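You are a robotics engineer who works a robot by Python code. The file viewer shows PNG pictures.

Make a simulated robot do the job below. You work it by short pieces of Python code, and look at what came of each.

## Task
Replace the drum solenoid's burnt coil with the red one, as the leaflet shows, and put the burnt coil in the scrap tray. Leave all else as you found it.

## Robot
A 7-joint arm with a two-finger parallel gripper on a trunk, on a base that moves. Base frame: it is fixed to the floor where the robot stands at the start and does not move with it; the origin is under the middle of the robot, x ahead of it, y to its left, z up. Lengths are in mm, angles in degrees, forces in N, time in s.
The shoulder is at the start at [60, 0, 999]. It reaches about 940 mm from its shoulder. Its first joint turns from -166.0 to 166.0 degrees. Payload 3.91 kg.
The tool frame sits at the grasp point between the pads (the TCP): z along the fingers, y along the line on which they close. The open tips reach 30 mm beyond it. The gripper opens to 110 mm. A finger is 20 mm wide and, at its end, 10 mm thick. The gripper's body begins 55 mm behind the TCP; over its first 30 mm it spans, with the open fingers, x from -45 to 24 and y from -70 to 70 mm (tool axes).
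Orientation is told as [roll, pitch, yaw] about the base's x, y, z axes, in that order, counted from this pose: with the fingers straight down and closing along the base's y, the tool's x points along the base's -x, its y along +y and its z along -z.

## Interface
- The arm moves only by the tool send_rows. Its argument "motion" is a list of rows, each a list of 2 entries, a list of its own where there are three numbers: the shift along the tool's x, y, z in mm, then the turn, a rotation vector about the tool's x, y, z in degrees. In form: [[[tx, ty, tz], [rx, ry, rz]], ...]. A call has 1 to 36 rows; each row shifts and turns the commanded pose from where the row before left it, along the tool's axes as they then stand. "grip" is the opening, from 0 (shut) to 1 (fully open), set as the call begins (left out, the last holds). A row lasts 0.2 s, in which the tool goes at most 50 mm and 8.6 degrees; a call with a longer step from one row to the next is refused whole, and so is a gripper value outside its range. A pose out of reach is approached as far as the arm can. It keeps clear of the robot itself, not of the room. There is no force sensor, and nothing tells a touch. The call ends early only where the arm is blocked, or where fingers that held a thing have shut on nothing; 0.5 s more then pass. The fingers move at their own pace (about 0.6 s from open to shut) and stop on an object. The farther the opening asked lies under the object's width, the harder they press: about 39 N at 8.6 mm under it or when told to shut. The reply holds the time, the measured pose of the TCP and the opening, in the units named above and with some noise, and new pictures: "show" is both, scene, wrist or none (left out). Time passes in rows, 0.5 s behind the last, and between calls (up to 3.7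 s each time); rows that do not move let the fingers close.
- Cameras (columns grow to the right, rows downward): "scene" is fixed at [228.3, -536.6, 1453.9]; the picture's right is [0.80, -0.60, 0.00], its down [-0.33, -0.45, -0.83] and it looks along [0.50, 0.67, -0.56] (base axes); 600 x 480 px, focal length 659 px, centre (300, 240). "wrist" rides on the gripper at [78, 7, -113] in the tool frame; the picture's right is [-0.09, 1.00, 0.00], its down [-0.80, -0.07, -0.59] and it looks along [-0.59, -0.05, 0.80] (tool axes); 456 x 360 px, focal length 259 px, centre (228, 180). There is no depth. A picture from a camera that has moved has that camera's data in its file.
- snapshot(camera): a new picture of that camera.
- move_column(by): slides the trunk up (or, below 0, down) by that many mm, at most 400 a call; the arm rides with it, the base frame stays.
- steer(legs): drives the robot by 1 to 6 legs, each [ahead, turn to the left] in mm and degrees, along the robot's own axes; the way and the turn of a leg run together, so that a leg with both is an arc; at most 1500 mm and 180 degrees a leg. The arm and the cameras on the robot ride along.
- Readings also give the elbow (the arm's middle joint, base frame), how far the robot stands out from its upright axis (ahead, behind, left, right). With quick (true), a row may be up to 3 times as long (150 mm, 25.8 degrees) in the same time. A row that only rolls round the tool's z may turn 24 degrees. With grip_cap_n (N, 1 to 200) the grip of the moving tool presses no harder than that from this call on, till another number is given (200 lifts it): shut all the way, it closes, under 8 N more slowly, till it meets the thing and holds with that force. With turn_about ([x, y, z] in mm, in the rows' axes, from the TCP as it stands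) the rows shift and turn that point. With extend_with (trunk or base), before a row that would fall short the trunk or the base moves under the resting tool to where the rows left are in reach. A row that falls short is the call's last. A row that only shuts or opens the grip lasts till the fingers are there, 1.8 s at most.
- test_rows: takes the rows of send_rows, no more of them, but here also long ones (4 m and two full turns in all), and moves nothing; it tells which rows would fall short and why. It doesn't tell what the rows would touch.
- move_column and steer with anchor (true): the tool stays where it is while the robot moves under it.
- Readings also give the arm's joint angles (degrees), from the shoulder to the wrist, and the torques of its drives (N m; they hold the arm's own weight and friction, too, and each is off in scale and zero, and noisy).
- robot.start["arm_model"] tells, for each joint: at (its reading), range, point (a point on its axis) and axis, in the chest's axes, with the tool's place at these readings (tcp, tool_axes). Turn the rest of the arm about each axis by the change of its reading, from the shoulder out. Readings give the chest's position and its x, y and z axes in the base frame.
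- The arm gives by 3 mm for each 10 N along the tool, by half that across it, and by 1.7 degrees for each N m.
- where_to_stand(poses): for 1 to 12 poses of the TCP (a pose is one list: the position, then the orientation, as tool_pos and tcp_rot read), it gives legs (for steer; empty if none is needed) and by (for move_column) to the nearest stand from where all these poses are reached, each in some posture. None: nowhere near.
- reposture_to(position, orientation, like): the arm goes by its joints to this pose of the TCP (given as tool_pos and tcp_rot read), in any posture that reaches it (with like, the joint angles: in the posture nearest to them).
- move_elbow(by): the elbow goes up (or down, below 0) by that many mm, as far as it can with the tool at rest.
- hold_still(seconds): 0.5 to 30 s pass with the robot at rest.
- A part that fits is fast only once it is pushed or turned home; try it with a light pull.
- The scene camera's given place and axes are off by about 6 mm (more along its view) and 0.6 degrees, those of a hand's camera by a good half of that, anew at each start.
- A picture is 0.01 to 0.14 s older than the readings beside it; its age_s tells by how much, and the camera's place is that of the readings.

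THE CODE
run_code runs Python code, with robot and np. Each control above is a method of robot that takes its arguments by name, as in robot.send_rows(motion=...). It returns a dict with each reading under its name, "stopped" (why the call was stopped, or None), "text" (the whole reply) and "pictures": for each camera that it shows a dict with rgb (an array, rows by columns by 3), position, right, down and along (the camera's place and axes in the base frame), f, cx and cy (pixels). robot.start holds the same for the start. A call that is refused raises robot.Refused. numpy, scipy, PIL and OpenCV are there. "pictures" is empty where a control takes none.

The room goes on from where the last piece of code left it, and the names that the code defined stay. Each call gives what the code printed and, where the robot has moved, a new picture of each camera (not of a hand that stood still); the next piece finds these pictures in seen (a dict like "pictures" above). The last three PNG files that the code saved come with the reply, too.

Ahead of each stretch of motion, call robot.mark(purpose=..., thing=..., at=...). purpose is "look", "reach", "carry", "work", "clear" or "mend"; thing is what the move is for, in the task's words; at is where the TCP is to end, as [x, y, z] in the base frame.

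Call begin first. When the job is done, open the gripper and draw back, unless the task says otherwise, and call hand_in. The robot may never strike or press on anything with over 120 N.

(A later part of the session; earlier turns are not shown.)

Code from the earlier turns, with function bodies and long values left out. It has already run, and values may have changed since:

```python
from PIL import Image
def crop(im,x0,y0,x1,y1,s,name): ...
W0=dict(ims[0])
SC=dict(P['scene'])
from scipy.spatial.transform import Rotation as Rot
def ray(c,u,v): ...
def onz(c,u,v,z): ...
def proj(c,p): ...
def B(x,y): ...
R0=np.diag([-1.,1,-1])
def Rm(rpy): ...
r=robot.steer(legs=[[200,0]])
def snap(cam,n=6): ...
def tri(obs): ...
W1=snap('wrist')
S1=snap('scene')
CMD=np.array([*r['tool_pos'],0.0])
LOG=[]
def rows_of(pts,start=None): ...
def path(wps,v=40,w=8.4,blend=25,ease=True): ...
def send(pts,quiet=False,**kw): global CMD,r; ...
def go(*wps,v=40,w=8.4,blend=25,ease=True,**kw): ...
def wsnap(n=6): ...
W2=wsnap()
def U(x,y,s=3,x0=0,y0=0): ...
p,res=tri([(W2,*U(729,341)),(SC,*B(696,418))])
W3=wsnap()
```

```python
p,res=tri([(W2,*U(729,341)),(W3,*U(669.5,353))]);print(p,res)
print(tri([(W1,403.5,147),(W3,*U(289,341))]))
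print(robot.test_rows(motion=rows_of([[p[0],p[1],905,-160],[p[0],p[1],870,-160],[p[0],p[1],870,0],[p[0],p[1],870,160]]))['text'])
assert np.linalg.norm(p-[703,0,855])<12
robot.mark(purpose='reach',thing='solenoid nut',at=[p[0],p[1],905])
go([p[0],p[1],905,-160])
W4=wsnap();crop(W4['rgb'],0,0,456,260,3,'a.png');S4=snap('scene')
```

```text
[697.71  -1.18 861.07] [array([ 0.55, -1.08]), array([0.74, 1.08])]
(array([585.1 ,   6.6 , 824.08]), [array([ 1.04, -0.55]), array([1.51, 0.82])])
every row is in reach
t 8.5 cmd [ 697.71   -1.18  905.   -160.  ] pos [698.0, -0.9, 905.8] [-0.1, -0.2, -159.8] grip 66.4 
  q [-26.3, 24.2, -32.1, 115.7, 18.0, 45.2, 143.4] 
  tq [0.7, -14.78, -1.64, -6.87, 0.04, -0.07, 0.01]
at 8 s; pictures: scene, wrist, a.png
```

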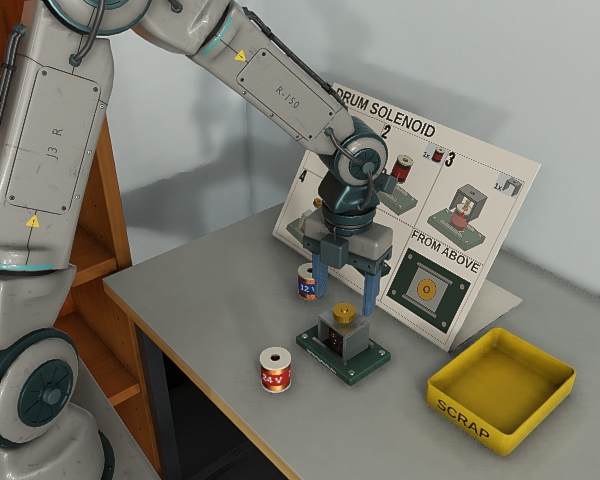

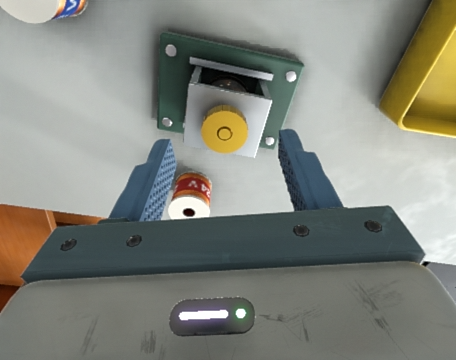

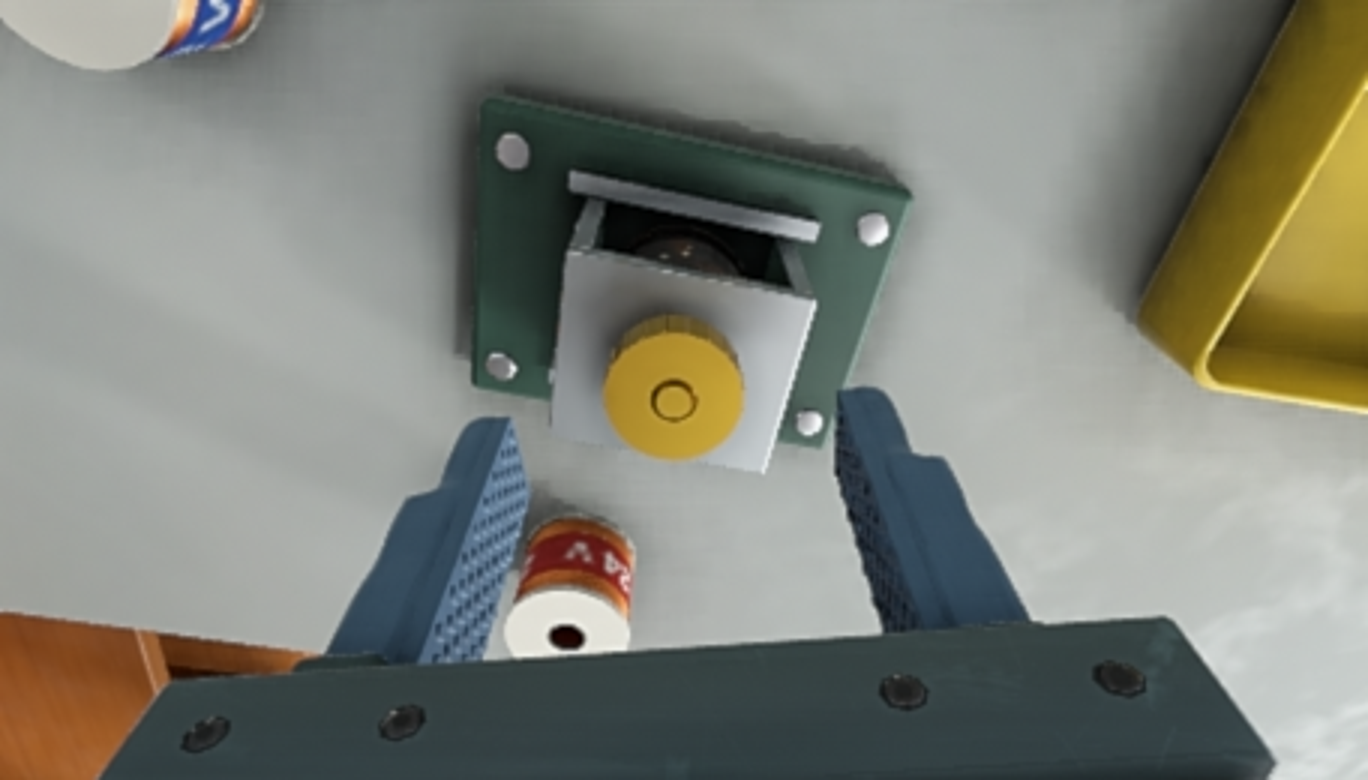

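```python
crop(W2['rgb'],150,0,320,170,7,'a.png');crop(W3['rgb'],140,0,310,170,7,'b.png');crop(W4['rgb'],140,20,310,190,7,'c.png')
for W in (W0,W1,W2,W3,W4):
    rr=W.get('r',robot.start);R=Rm(rr['tcp_rot']);print(R.T@(W['position']-rr['tool_pos']),np.round(R.T@W['right'],4).tolist(),np.round(R.T@W['along'],4).tolist())
```

```text
[  79.3    7.9 -112.3] [-0.0872, 0.9962, 0.0012] [-0.5926, -0.0529, 0.8038]
[  79.4    6.4 -111.6] [-0.0879, 0.9961, -0.0009] [-0.592, -0.0515, 0.8043]
[  79.26    6.36 -112.54] [-0.0875, 0.9962, 0.0005] [-0.5923, -0.0524, 0.804]
[  79.12    5.51 -113.26] [-0.0893, 0.996, 0.0005] [-0.5938, -0.0536, 0.8027]
[  78.39    6.95 -112.09] [-0.0875, 0.9961, 0.0028] [-0.5928, -0.0544, 0.8036]
at 8 s; pictures: a.png, b.png, c.png
```

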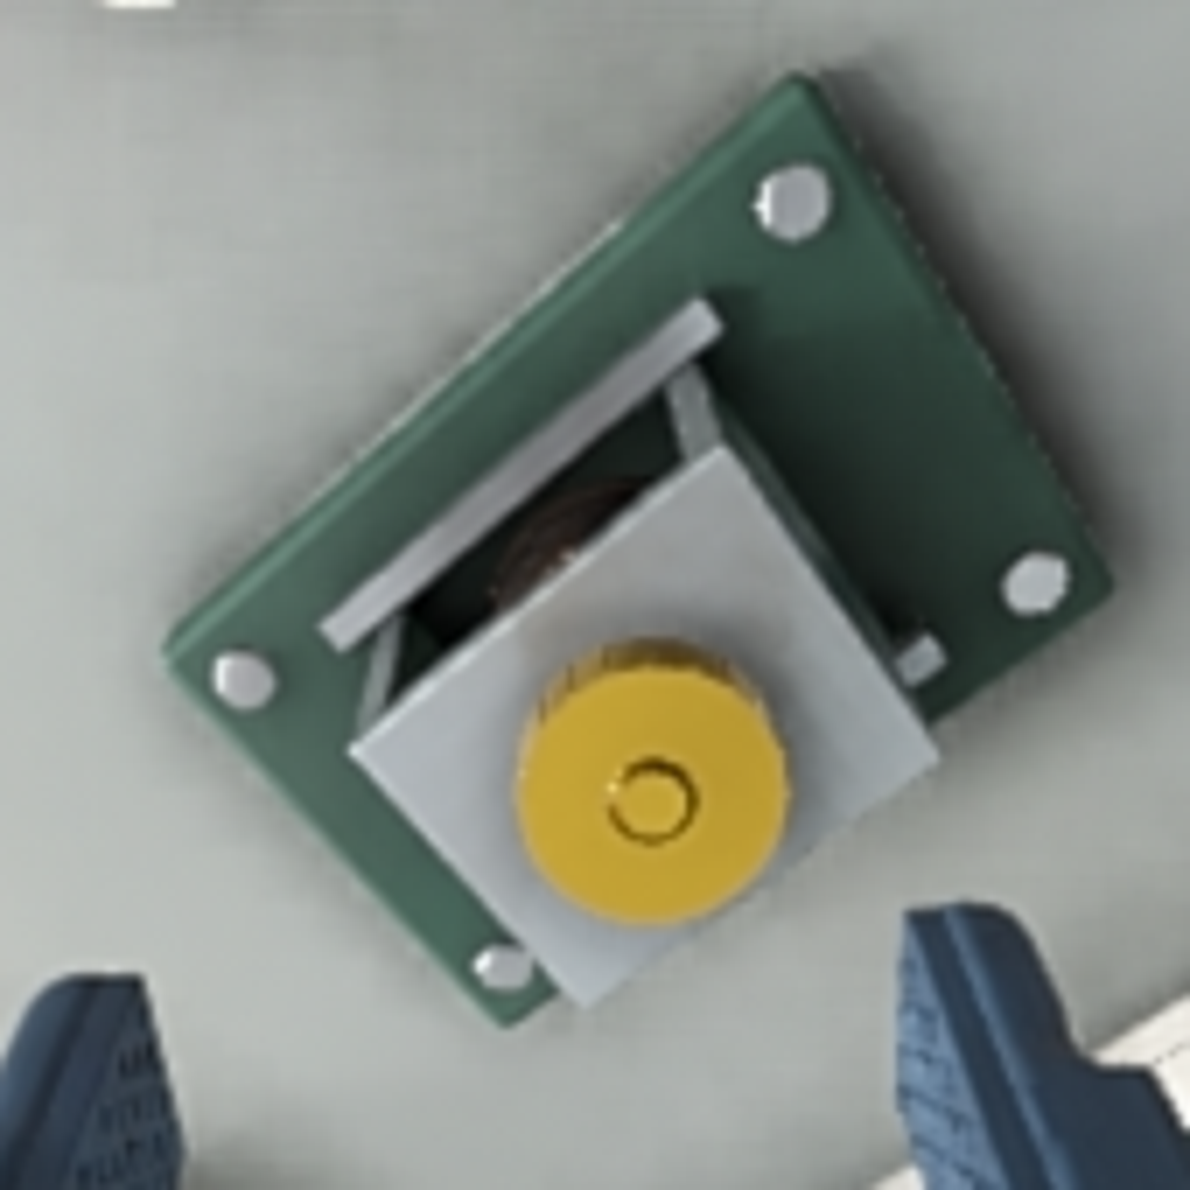

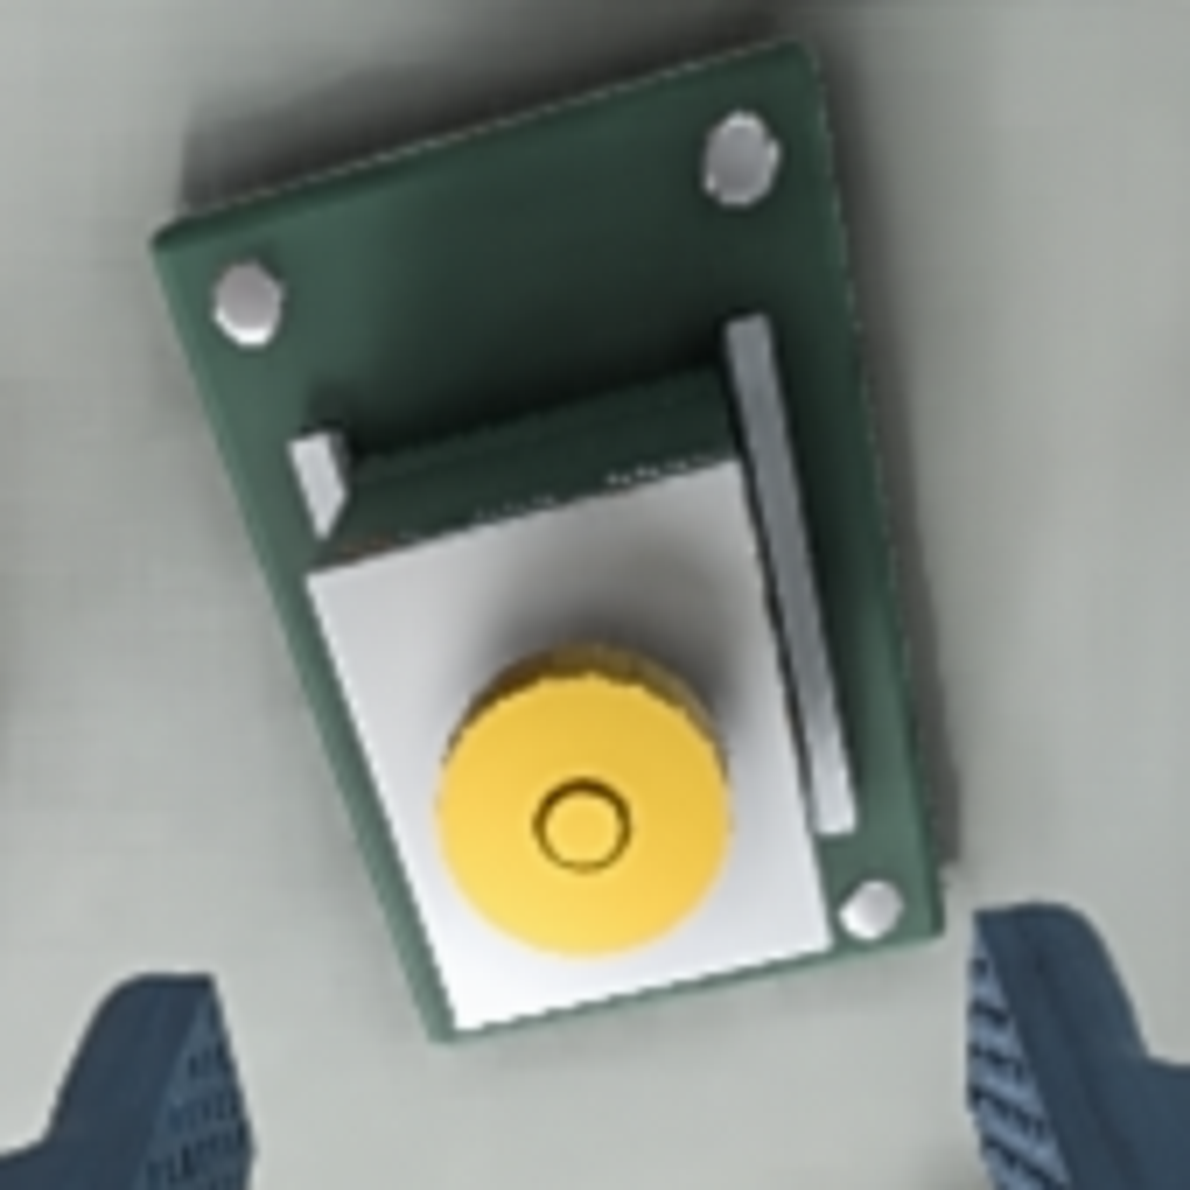

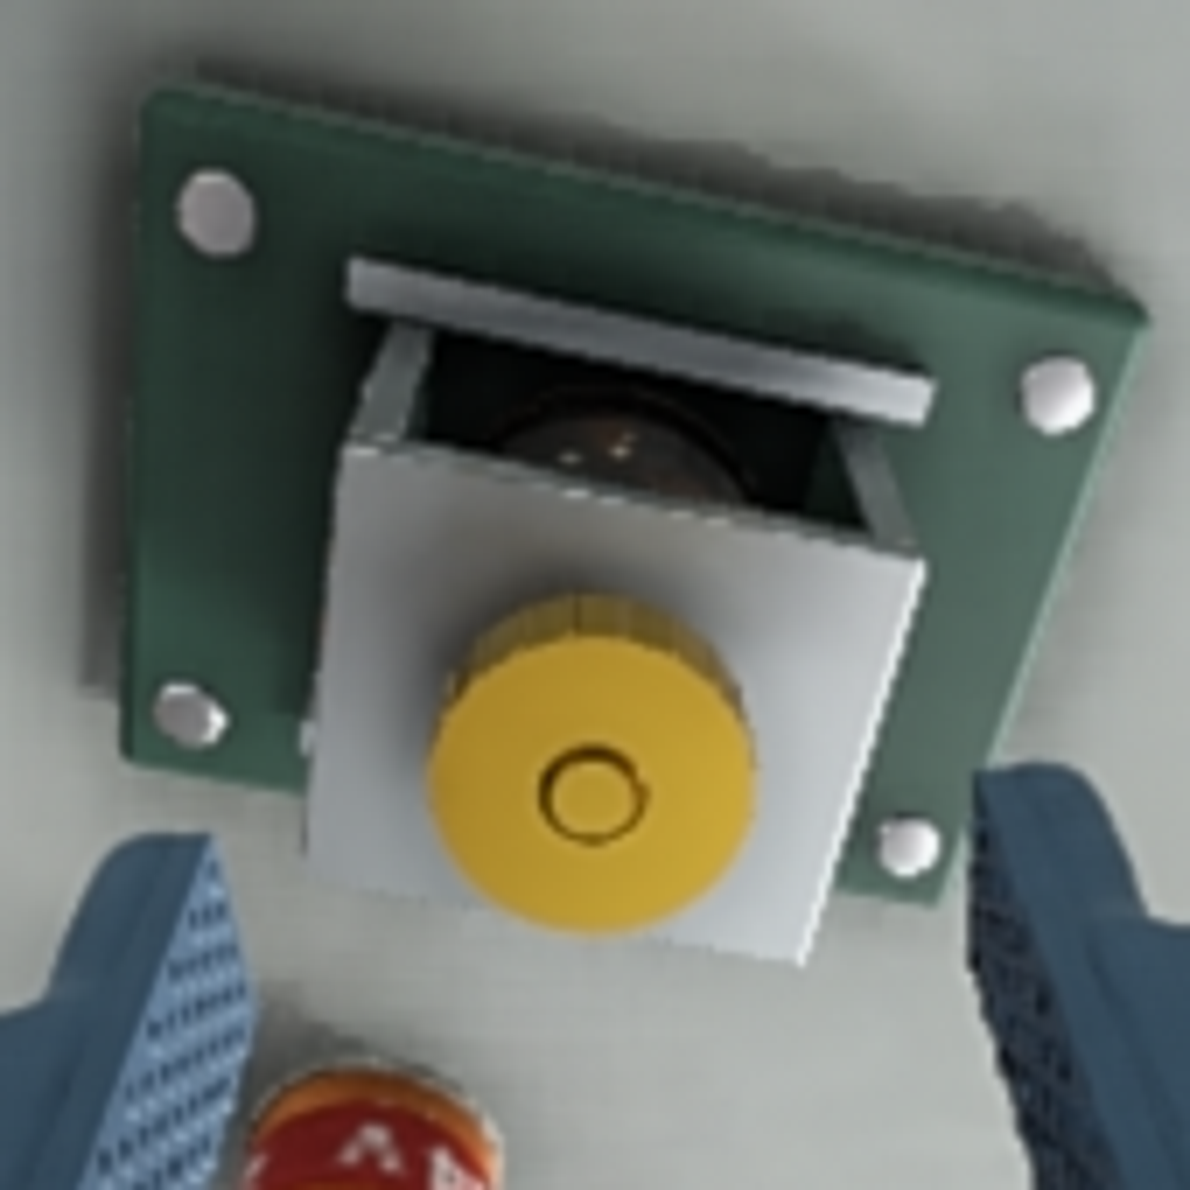

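```python
from scipy.optimize import least_squares
def E(x0,y0,s): return lambda x,y:(x0+x/s,y0+y/s)
V={'W0':W0,'W1':W1,'W2':W2,'W3':W3,'W4':W4,'S':SC}
OBS=[]
def add(v,e,**k):
    for n,p in k.items():OBS.append((v,n,np.array(e(*p))))
add('W2',E(150,0,7),sNL=(793,203),sNR=(245,680),sFL=(1036,582),sFR=(503,966),yNL=(722,447),yNR=(350,750),yFL=(940,760),yFR=(586,1008),nut=(653,800),rNLo=(701,298),rNLi=(724,325))
add('W3',E(140,0,7),sNL=(249,303),sFL=(741,158),sFR=(871,909),yNL=(307,574),yFL=(738,459),yFR=(831,945),yNR=(456,1031),nut=(582,824),rFLi=(724,321),rFLo=(766,313),rFRi=(818,833),rFRo=(856,829),rNLo=(290,440),rNLi=(330,433))
add('W4',E(140,20,7),sFL=(216,213),sFR=(1058,394),sNL=(190,716),sNR=(908,846),yFL=(345,447),yFR=(925,560),yNR=(803,966),yNL=(305,872),nut=(594,794),rFLo=(350,258),rFLi=(347,299),rFRo=(936,384),rFRi=(925,425))
add('S',E(245,250,7),sNL=(418,601),sNR=(746,856),sFR=(959,715),yNL=(513,458),yNR=(700,600),yFR=(875,497),nut=(696,418),red=(213,753),blue=(462,144))
add('W1',E(300,90,6),red=(619,341),sNL=(612,531),blue=(915,803))
add('W2',E(0,0,3),blue=(1234,157));add('W3',E(0,0,3),red=(289,341));add('W4',E(0,0,3),red=(567,636))
MOUNT=np.array([78.6,6.8,-112.6])
Rc_=np.array([[-0.0875,0.9962,0.0005],[0,0,0],[-0.5926,-0.0525,0.8038]]);Rc_[1]=np.cross(Rc_[2],Rc_[0]);RC=Rot.from_matrix(Rc_.T).as_matrix()
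def camR(c): return Rot.from_matrix(np.array([c['right'],c['down'],c['along']]).T).as_matrix()
def toolpose(c):
    R=camR(c)@RC.T;return c['position']-R@MOUNT,R
def rpy(R): return Rot.from_matrix(R@R0.T).as_euler('xyz',degrees=True)
for W in (W0,W1,W2,W3,W4):
    p,R=toolpose(W);print(p,rpy(R),W.get('cmd'))
def corr(c,d):
    R=camR(c);o=dict(c);o['position']=c['position']+R@d[:3];R=R@Rot.from_rotvec(d[3:6],degrees=True).as_matrix()
    o['right'],o['down'],o['along']=R.T;return o
TC0=dict(position=MOUNT,right=RC[:,0],down=RC[:,1],along=RC[:,2],f=258.6,cx=228.,cy=180.)
e=E(140,0,7);e3=E(0,0,3)
FING=[(1,-33.2,e(213,976)),(-1,-33.2,e(256,1150)),(1,33.2,e(974,912)),(-1,33.2,e(967,1095)),(1,-54.85,e3(408,423)),(-1,-54.85,e3(434,497)),(1,54.85,e3(943,380)),(-1,54.85,e3(934,461))]
def BA(usef=True,usek=False):
    names=sorted({o[1] for o in OBS});views=sorted({o[0] for o in OBS}-{'S'})
    X0=np.concatenate([tri([(V[v],*u) for v,n,u in OBS if n==m])[0] for m in names])
    x0=np.r_[np.zeros(12),8,30,0,0,np.zeros(6*len(views)),X0]
    def f(x,show=False):
        dv=x[16:16+6*len(views)].reshape(-1,6);X=dict(zip(names,x[16+6*len(views):].reshape(-1,3)))
        C={v:corr(corr(V[v],dv[i]),x[:6]) for i,v in enumerate(views)};C['S']=corr(SC,x[6:12])
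        def pj(c,p,w):
            u=proj(c,p)
            if w and usek:
                q=(u-[228,180])/258.6;u=u+q*258.6*x[15]*(q@q)
            return u
        res=[(pj(C[v],X[n],v!='S')-u)/0.35 for v,n,u in OBS]
        T=corr(TC0,x[:6])
        fr=[(pj(T,[s*x[12],y+np.sign(y)*x[14],x[13]],1)-u)/(0.5 if usef else 500) for s,y,u in FING]
        if show:
            print('rms px',np.sqrt(np.mean(np.square(res)))*.35,'finger',np.array(fr).ravel()*(0.5 if usef else 500));return X,C,dv
        return np.r_[np.ravel(res),np.ravel(fr),x[:3]/3,x[3:6]/.35,x[6:9]/7,x[9:12]/.6,(x[12]-8)/2,(x[13]-30)/.7,x[14]/.7,x[15]/.1,(dv/[.4,.4,.4,.1,.1,.1]).ravel()]
    s=least_squares(f,x0,loss='soft_l1');X,C,dv=f(s.x,True)
    print(s.x[:16]);return s.x,X,C
for a in ((False,False),(True,True),(True,False)):
    x,X,C=BA(*a);print({k:X[k] for k in('nut','red')})
for k in X:print(k,X[k])
```

```text
[ 274.5  -219.96 1018.1 ] [-0.04  0.    0.01] None
[ 473.62 -221.16 1016.74] [ 0.08  0.04 -0.02] None
[689.58 -10.12 950.21] [ -0.09   0.22 -29.9 ] [690. -10. 950. -30.]
[701.1   -3.23 929.39] [ -0.21  -0.2  -95.1 ] [701.16  -3.29 930.   -95.  ]
[697.74  -0.87 905.32] [  -0.23   -0.21 -159.8 ] [ 697.71   -1.18  905.   -160.  ]
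rms px 0.1527916601950353 finger [ 0.41  4.12 -0.35  0.83 -0.37  4.44 -0.03  0.81  0.64  5.35 -0.77  1.95
  0.68  5.1   0.92  0.94]
[ 1.64 -2.95 -1.54 -0.04  0.03  0.18 -3.11  3.2  -9.75  0.06 -0.24  0.16
  8.   30.   -0.   -0.  ]
{'nut': array([699.47,   0.25, 855.6 ]), 'red': array([585.81,   9.67, 821.35])}
rms px 0.15283400138041434 finger [-0.15 -0.62 -0.07 -0.29 -0.37 -0.3  -0.19 -0.17  0.34  0.56  0.05  0.74
  0.36  0.39  0.14  0.04]
[ 1.56 -1.12 -3.81 -0.1   0.09  0.11 -3.09  1.62 -8.27  0.1  -0.23  0.1
  9.4  30.09  0.47  0.  ]
{'nut': array([699.49,   0.14, 858.92]), 'red': array([586.15,   9.33, 824.85])}
rms px 0.1536302077476758 finger [-0.16 -0.61 -0.07 -0.28 -0.38 -0.31 -0.18 -0.17  0.35  0.59  0.05  0.76
  0.36  0.38  0.16  0.03]
[ 1.65 -1.09 -3.64 -0.08  0.06  0.12 -2.54  1.96 -9.3   0.13 -0.27  0.09
  9.39 30.09  0.45 -0.  ]
{'nut': array([699.48,   0.16, 858.96]), 'red': array([586.04,   9.4 , 824.75])}
blue [748.22 140.88 823.6 ]
nut [699.48   0.16 858.96]
rFLi [722.84  35.89 799.18]
rFLo [727.79  36.2  801.6 ]
rFRi [726.7  -32.71 797.75]
rFRo [732.02 -31.64 800.77]
rNLi [671.97  32.28 798.86]
rNLo [667.11  32.04 799.59]
red [586.04   9.4  824.75]
sFL [727.09  52.02 795.42]
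sFR [733.35 -47.61 794.45]
sNL [665.34  47.41 794.67]
sNR [672.   -51.67 794.69]
yFL [721.26  30.33 844.3 ]
yFR [725.04 -26.78 843.54]
yNL [674.2   26.83 843.27]
yNR [677.38 -30.14 844.06]
at 8 s; pictures: none, as the robot has not moved
```

```python
DW=x[:6].copy();DS=x[6:12].copy();SCc=corr(SC,DS);TC=corr(TC0,DW)
e=E(140,20,7)
print([onz(C['W4'],*e(*p),858) for p in [(427,785),(756,785),(594,634),(594,936),(540,794),(648,794),(553,797),(634,797)]])
AX=np.array([699.5,0.15])
robot.mark(purpose='reach',thing='solenoid nut',at=[*AX,876.5])
go([*AX,876.5,-160],v=20,grip=0.42)
W5a=wsnap()
send([CMD],grip=0.0)
W5=wsnap();print(toolpose(W5a)[0],toolpose(W5)[0])
crop(W5a['rgb'],140,60,310,230,6,'a.png');crop(W5['rgb'],140,60,310,230,6,'b.png');S5=snap('scene');crop(S5['rgb'],290,270,400,390,8,'c.png')
```

```text
[array([695.65,  16.06, 858.  ]), array([704.07, -15.09, 858.  ]), array([714.83,   4.15, 858.  ]), array([683.3 ,  -4.11, 858.  ]), array([697.6 ,   5.13, 858.  ]), array([700.37,  -5.13, 858.  ]), array([697.62,   3.82, 858.  ]), array([699.7 ,  -3.89, 858.  ])]
t 9.6 cmd [ 699.5     0.15  876.5  -160.  ] pos [700.6, -0.6, 877.0] [0.0, -0.2, -159.8] grip 46.2 
  q [-24.8, 27.4, -30.4, 116.4, 20.6, 41.6, 141.4] 
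  tq [0.26, -15.76, -1.79, -5.8, 0.07, -0.19, 0.01]
t 10.5 cmd [ 699.5     0.15  876.5  -160.  ] pos [700.0, -0.6, 877.7] [0.0, -0.2, -159.7] grip 29.7 
  q [-24.9, 27.4, -30.4, 116.5, 20.7, 41.5, 141.4] 
  tq [0.2, -15.91, -1.87, -5.89, 0.06, -0.31, -0.04]
[699.7   -1.43 876.88] [700.8    0.89 876.69]
at 11 s; pictures: scene, wrist, a.png, b.png, c.png
```

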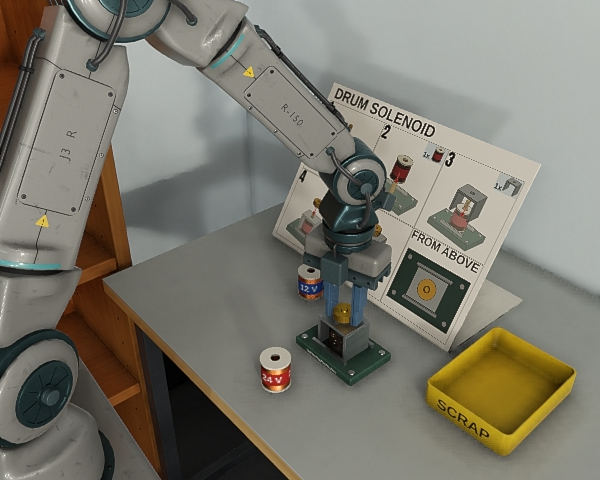

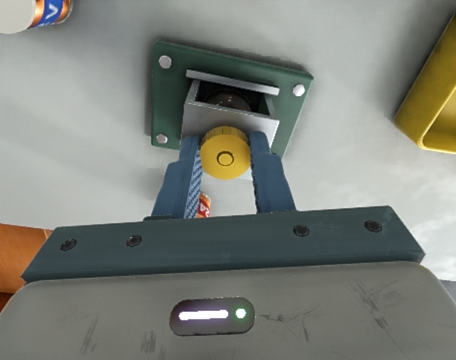

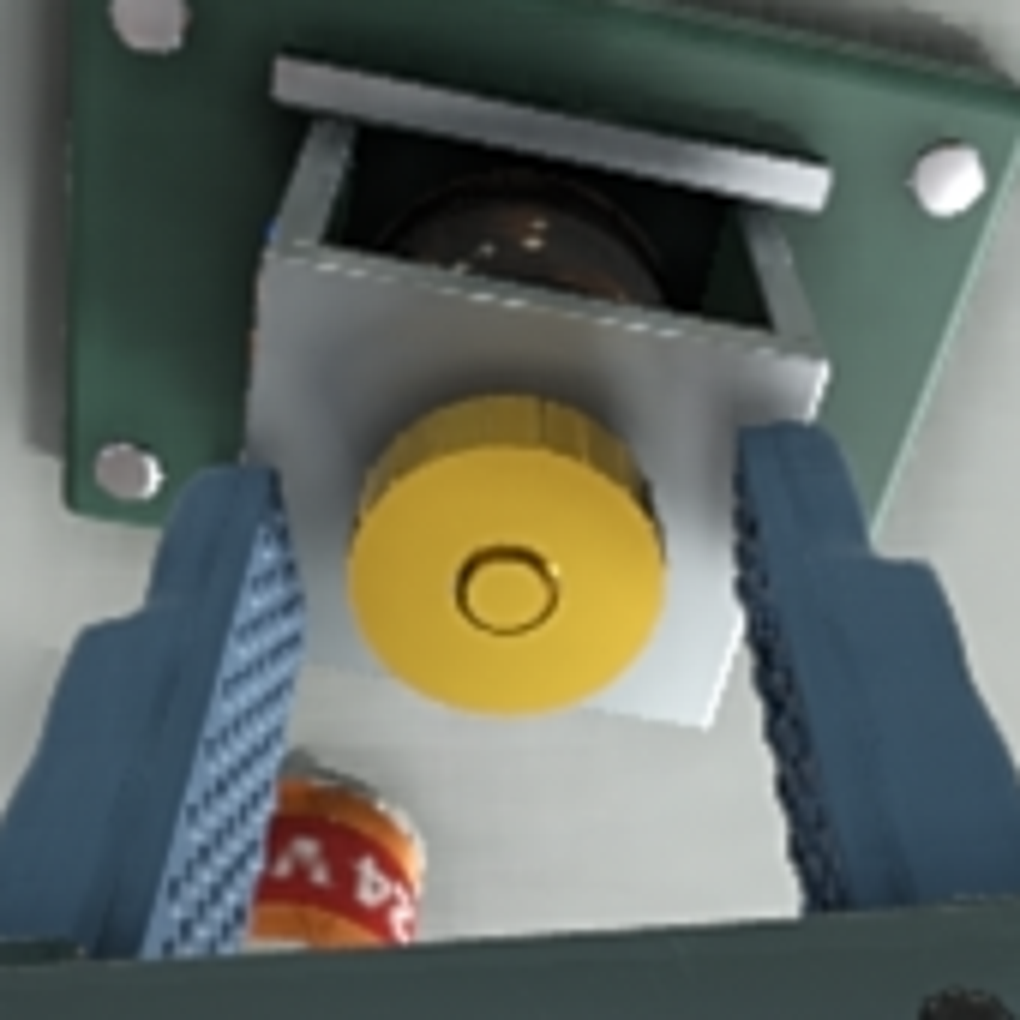

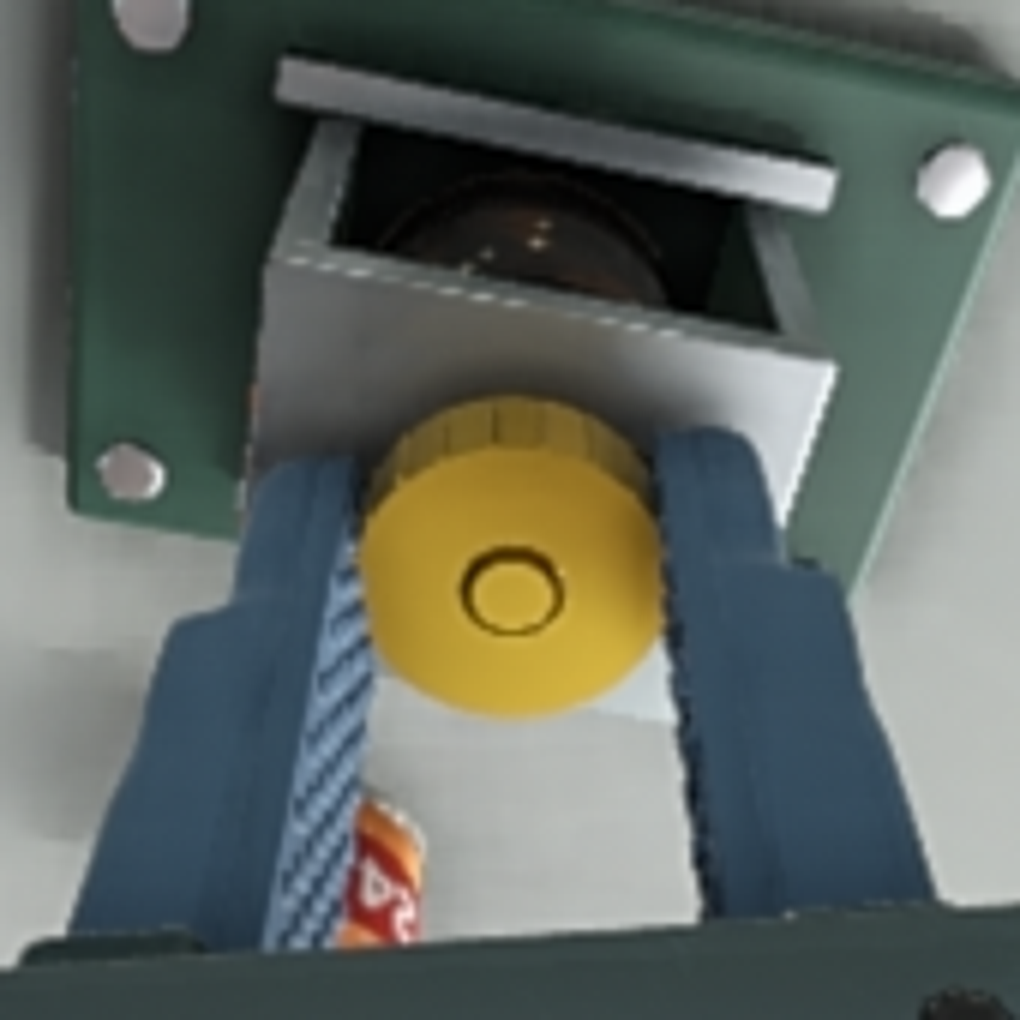

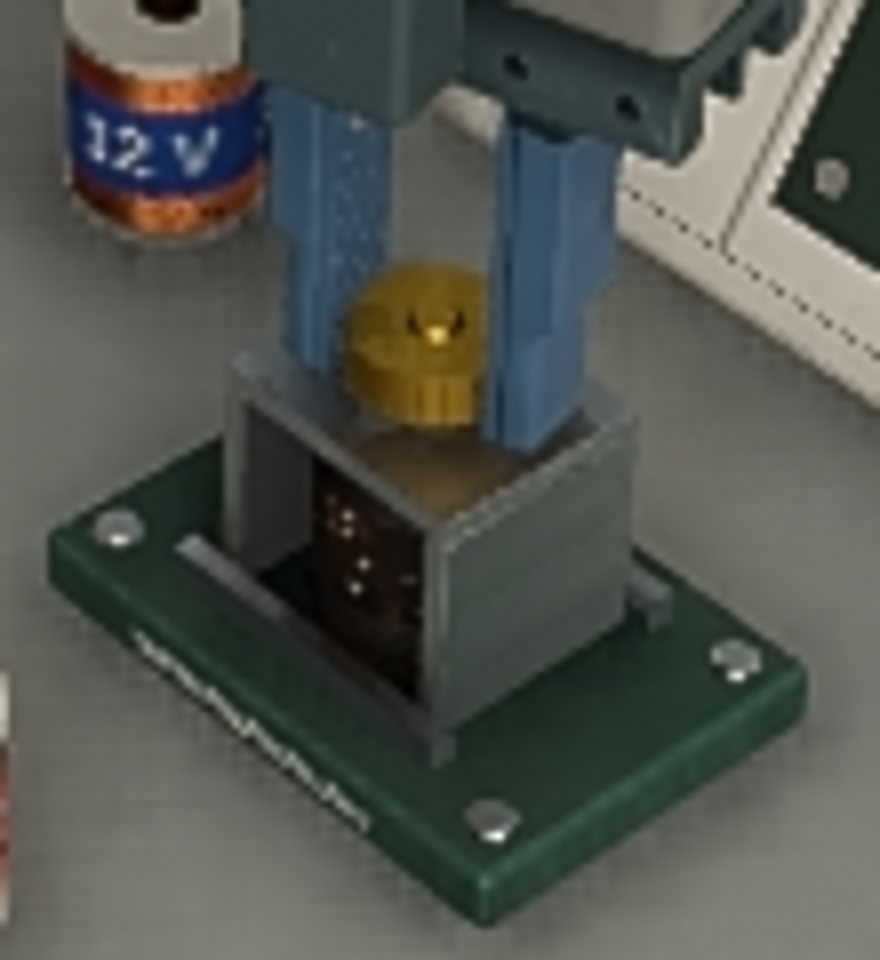

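```python
robot.mark(purpose='work',thing='solenoid nut',at=[*AX,876.5])
go([*AX,876.5,-20],w=20)
W6=wsnap();crop(W6['rgb'],140,60,310,230,6,'b.png');S6=snap('scene');crop(S6['rgb'],290,270,400,390,8,'c.png')
```

```text
t 12.7 cmd [699.5    0.15 876.5  -20.  ] pos [700.0, 0.1, 877.1] [-0.2, -0.2, -19.7] grip 29.7 
  q [1.9, 24.2, 2.3, 116.8, -1.7, 38.9, 21.1] 
  tq [1.56, -16.31, -0.71, -5.18, -0.49, 0.15, 0.11]
at 13 s; pictures: scene, wrist, b.png, c.png
```

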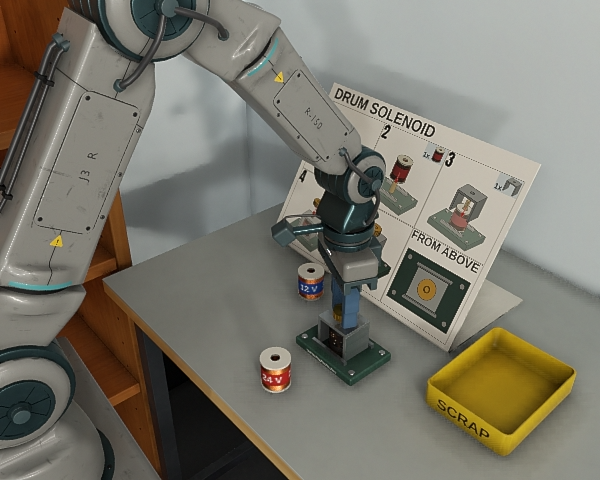

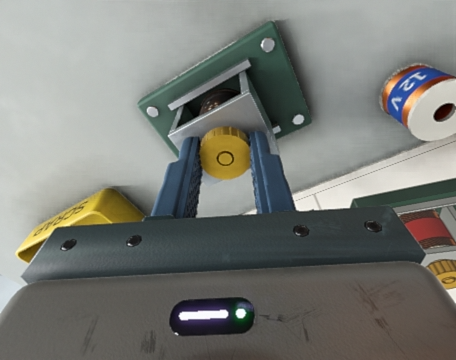

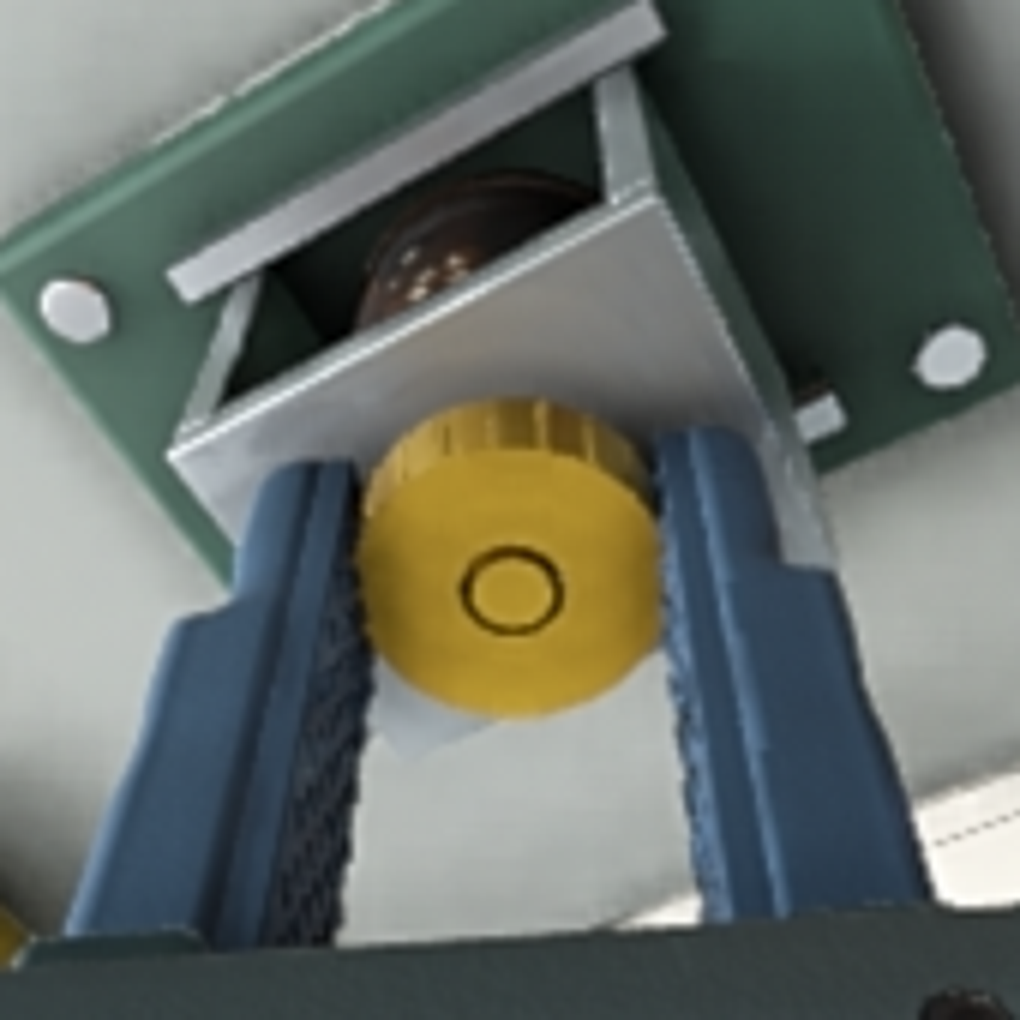

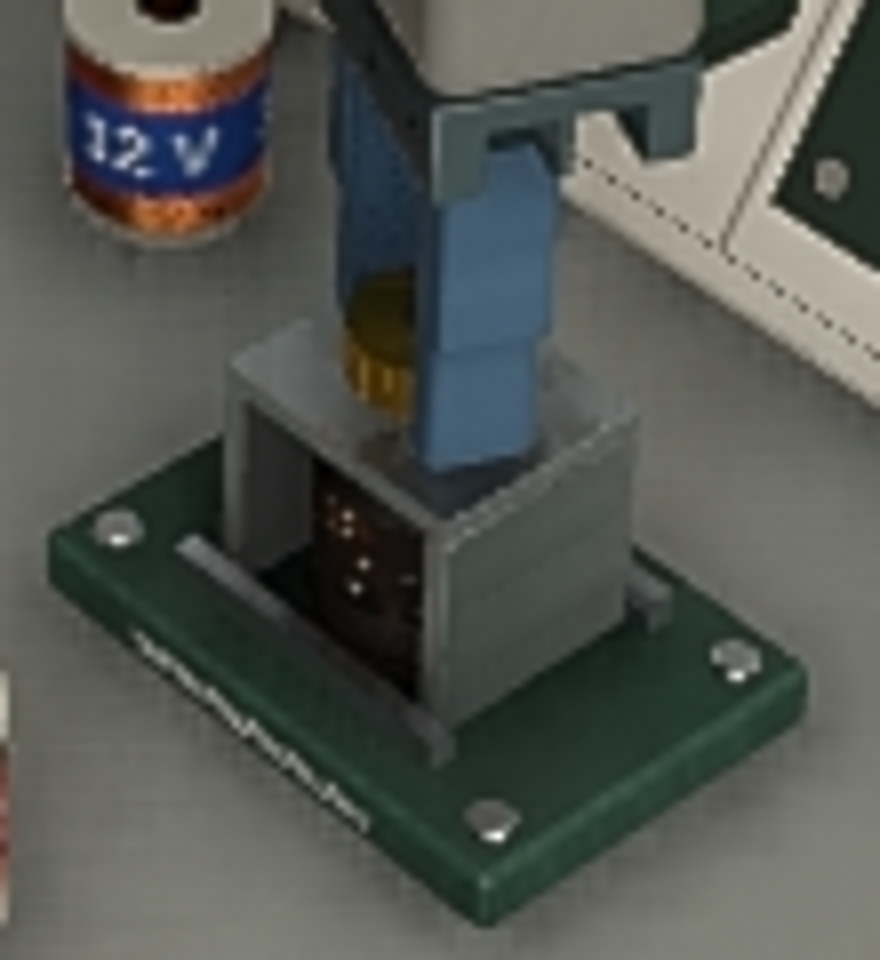

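```python
robot.mark(purpose='work',thing='solenoid nut',at=[*AX,879.5])
pts=[[*AX,879.5,-12]]+[[*AX,879.5,y] for y in np.linspace(-12,150,9)[1:]]+[[*AX,879.5,160]]
send(pts)
W7=wsnap();crop(W7['rgb'],140,60,310,230,6,'b.png');S7=snap('scene');crop(S7['rgb'],290,270,400,390,8,'c.png');print(toolpose(W7)[0])
def strip(Ws,box,s,name):
    x0,y0,x1,y1=box
    Image.fromarray(np.hstack([np.array(Image.fromarray(W['rgb'][y0:y1,x0:x1]).resize(((x1-x0)*s,(y1-y0)*s),Image.BICUBIC)) for W in Ws])).save(name)
strip([W5,W6,W7],(210,143,240,173),14,'a.png')
```

```text
t 15.0 cmd [699.5    0.15 879.5  160.  ] pos [700.5, 0.2, 878.7] [0.0, 0.2, 160.6] grip 29.7 
  q [36.9, 31.6, 45.9, 116.8, -32.4, 44.7, -131.8] 
  tq [1.64, -17.21, 3.04, -6.71, -0.37, 0.54, 0.1]
[698.92   0.61 877.7 ]
at 15 s; pictures: scene, wrist, b.png, c.png, a.png
```

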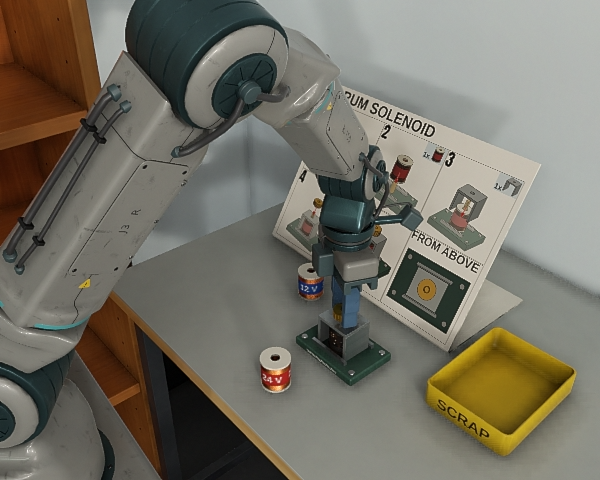

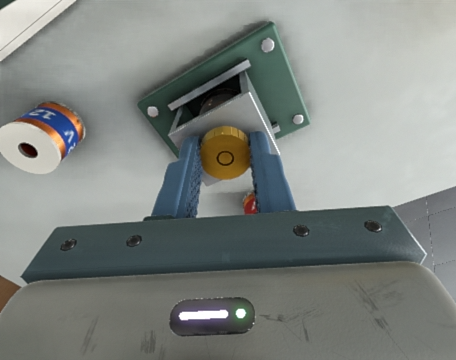

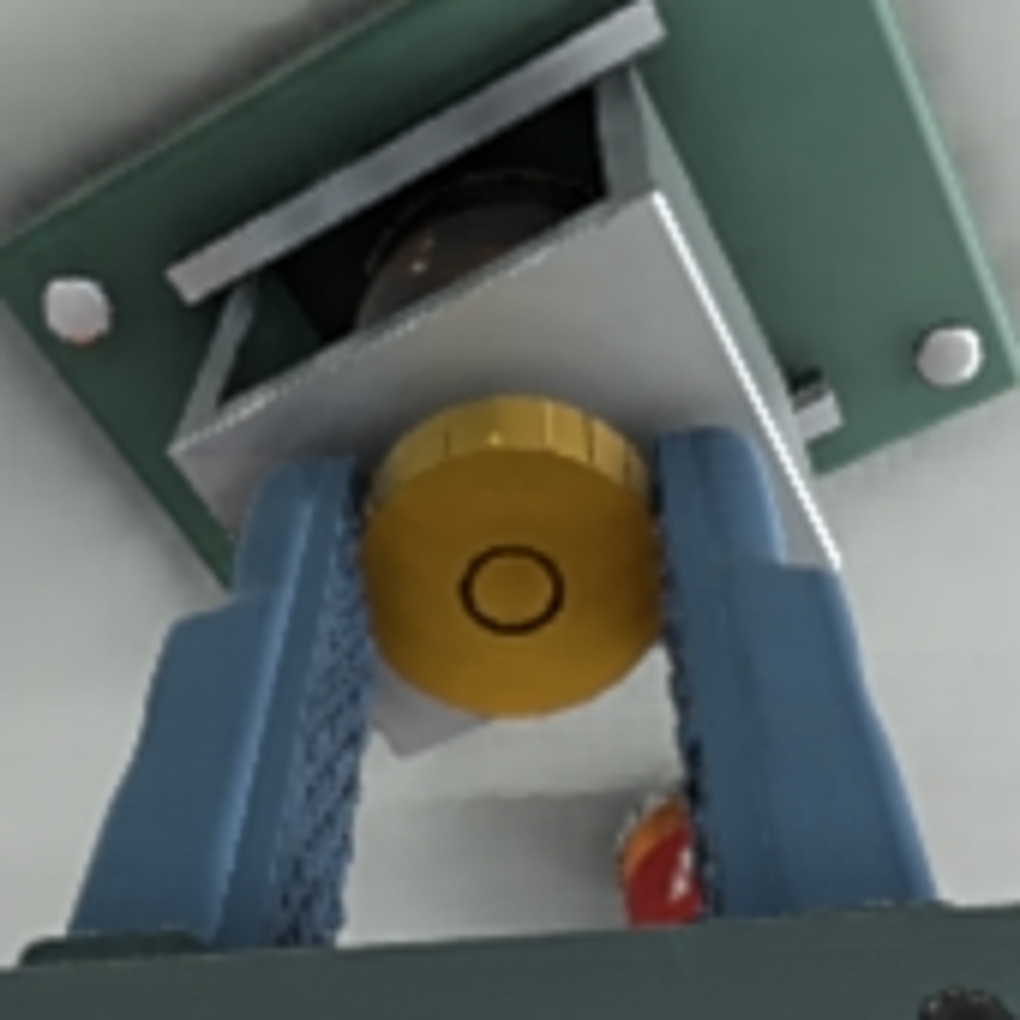

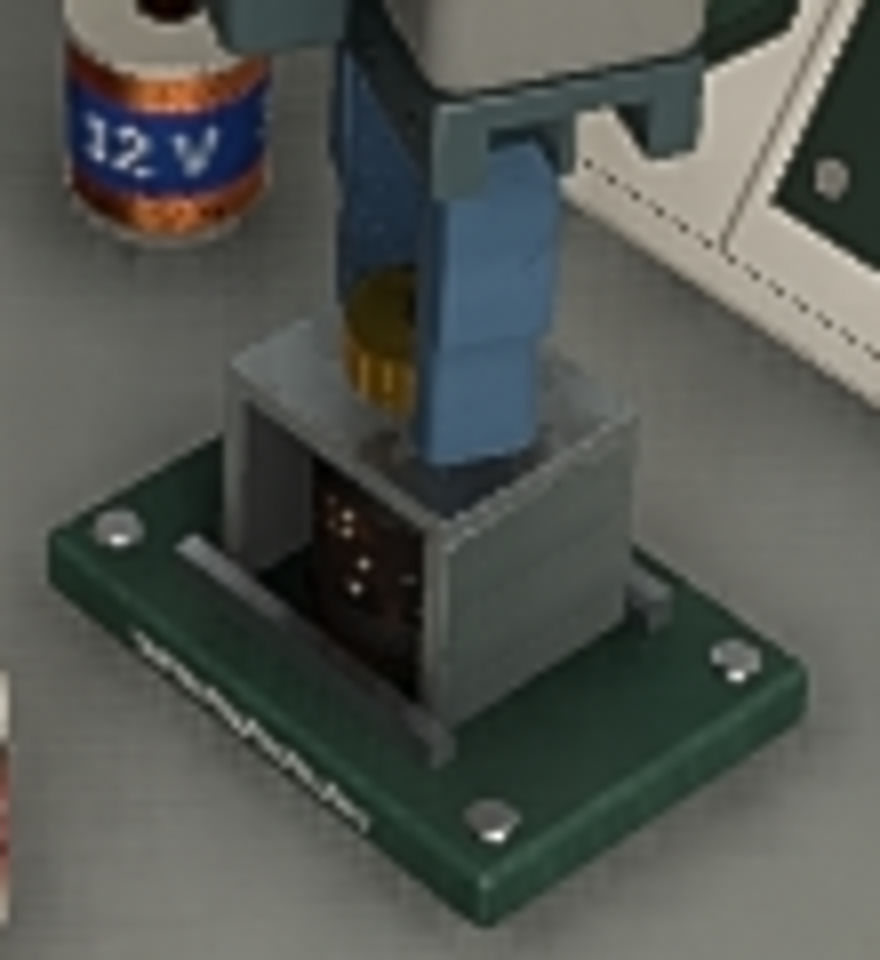

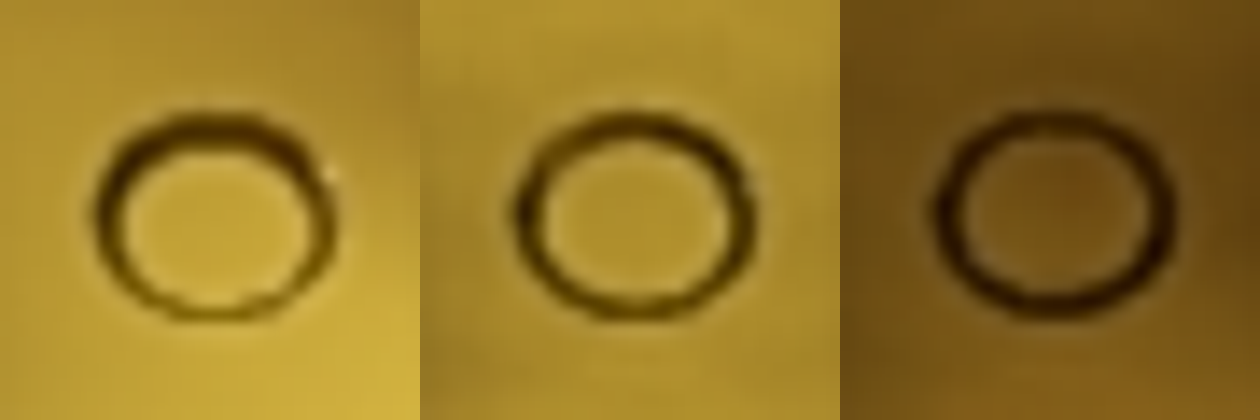

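```python
def roll(y1,z1=None,step=23.5):
    z1=CMD[2] if z1 is None else z1
    s=np.sign(y1-CMD[3]);a=CMD[3]+8.4*s;b=y1-10*s
    n=int(np.ceil(abs(b-a)/step))
    return [[CMD[0],CMD[1],z1,y] for y in list(np.linspace(a,b,n+1))+[y1]]
TURN=320.
print(robot.test_rows(motion=rows_of([[*AX,878,0],[*AX,878,-170],[*AX,878,-178],[*AX,878,-10],[*AX,878,160],[*AX,878,182]]))['text'])
def unscrew():
    global TURN
    z=876.5+TURN/360*1.25
    robot.mark(purpose='reach',thing='solenoid nut',at=[*AX,z])
    send([CMD]+roll(-178,z),grip=0.39)
    assert not r['stopped']
    send([CMD],grip=0.0,quiet=True)
    robot.mark(purpose='work',thing='solenoid nut',at=[*AX,z+4])
    send(roll(182,z+4));TURN+=360
    return wsnap()
W8=unscrew()
S8=snap('scene');strip([S7,S8],(310,280,380,370),8,'c.png');strip([W5,W7,W8],(210,143,240,173),14,'a.png')
```

```text
every row is in reach
t 19.0 cmd [ 699.5     0.15  877.61 -178.  ] pos [700.1, 0.0, 878.5] [-0.2, 0.1, -178.3] grip 43.0 
  q [-28.7, 28.2, -35.3, 116.8, 24.3, 42.2, 156.6] 
  tq [0.01, -15.42, -2.04, -6.32, -0.05, -0.03, 0.02]
t 23.4 cmd [699.5    0.15 881.61 182.  ] pos [699.5, 0.0, 879.9] [0.1, -0.3, -178.0] grip 30.9 
  q [39.5, 33.3, 49.7, 116.5, -35.1, 46.5, -150.9] 
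  tq [0.69, -17.86, 4.56, -8.21, -0.35, -0.28, 0.05]
at 23 s; pictures: scene, wrist, c.png, a.png
```

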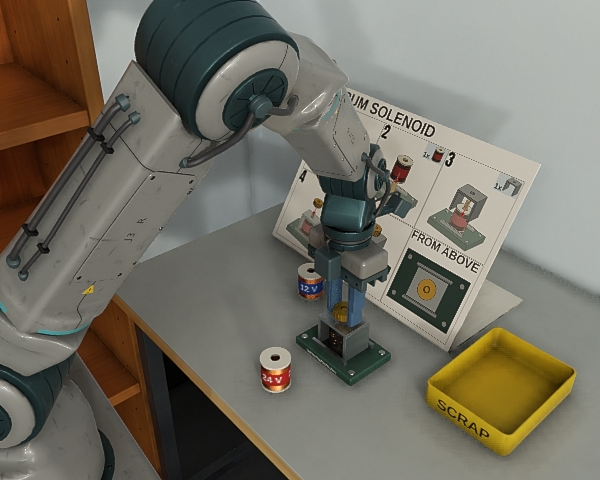

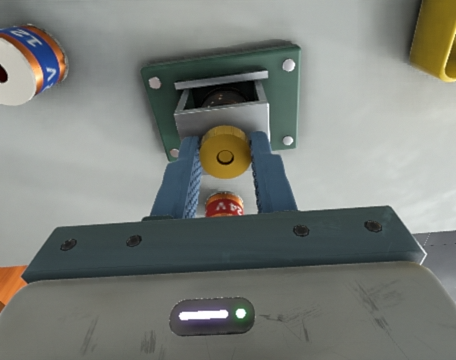

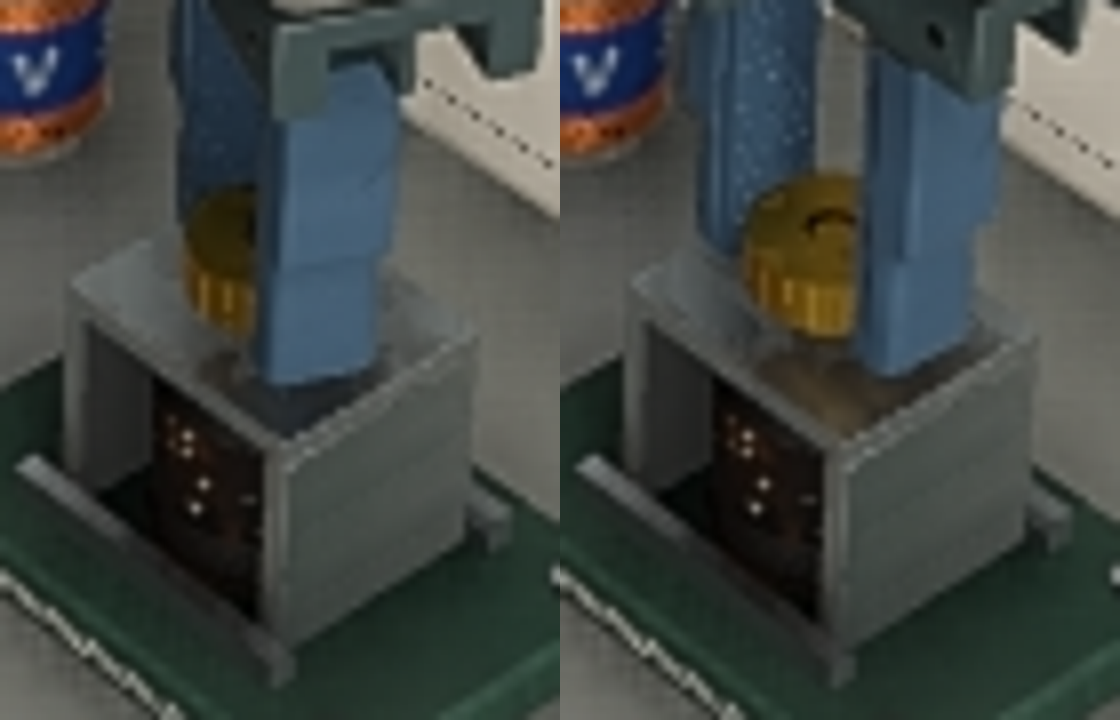

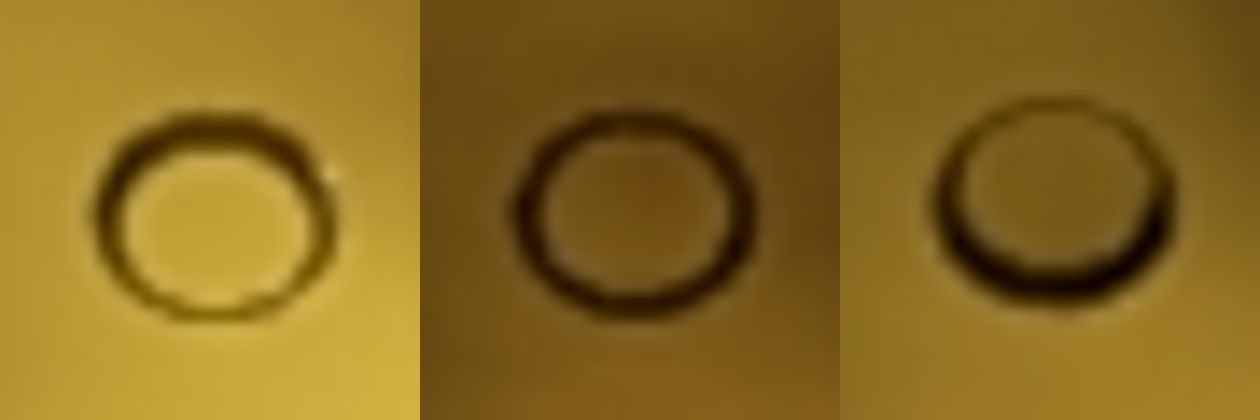

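```python
W9=unscrew();print(toolpose(W8)[0],toolpose(W9)[0])
S9=snap('scene');strip([S8,S9],(310,280,380,370),8,'c.png');strip([W7,W8,W9],(210,143,240,173),14,'a.png')
```

```text
t 27.6 cmd [ 699.5     0.15  878.86 -178.  ] pos [698.9, -0.0, 878.8] [0.0, -0.1, -178.0] grip 42.9 
  q [-29.6, 28.4, -36.3, 116.7, 24.7, 42.5, 156.0] 
  tq [0.13, -16.08, -2.39, -5.83, -0.09, -0.19, 0.05]
t 32.1 cmd [699.5    0.15 882.86 182.  ] pos [698.6, -0.9, 880.6] [0.0, -0.2, -177.6] grip 30.9 
  q [38.9, 32.5, 48.7, 116.4, -33.9, 46.4, -152.5] 
  tq [1.61, -18.82, 4.37, -9.9, -0.67, -0.39, 0.02]
[697.96  -0.65 879.15] [699.71   0.27 879.27]
at 32 s; pictures: scene, wrist, c.png, a.png
```

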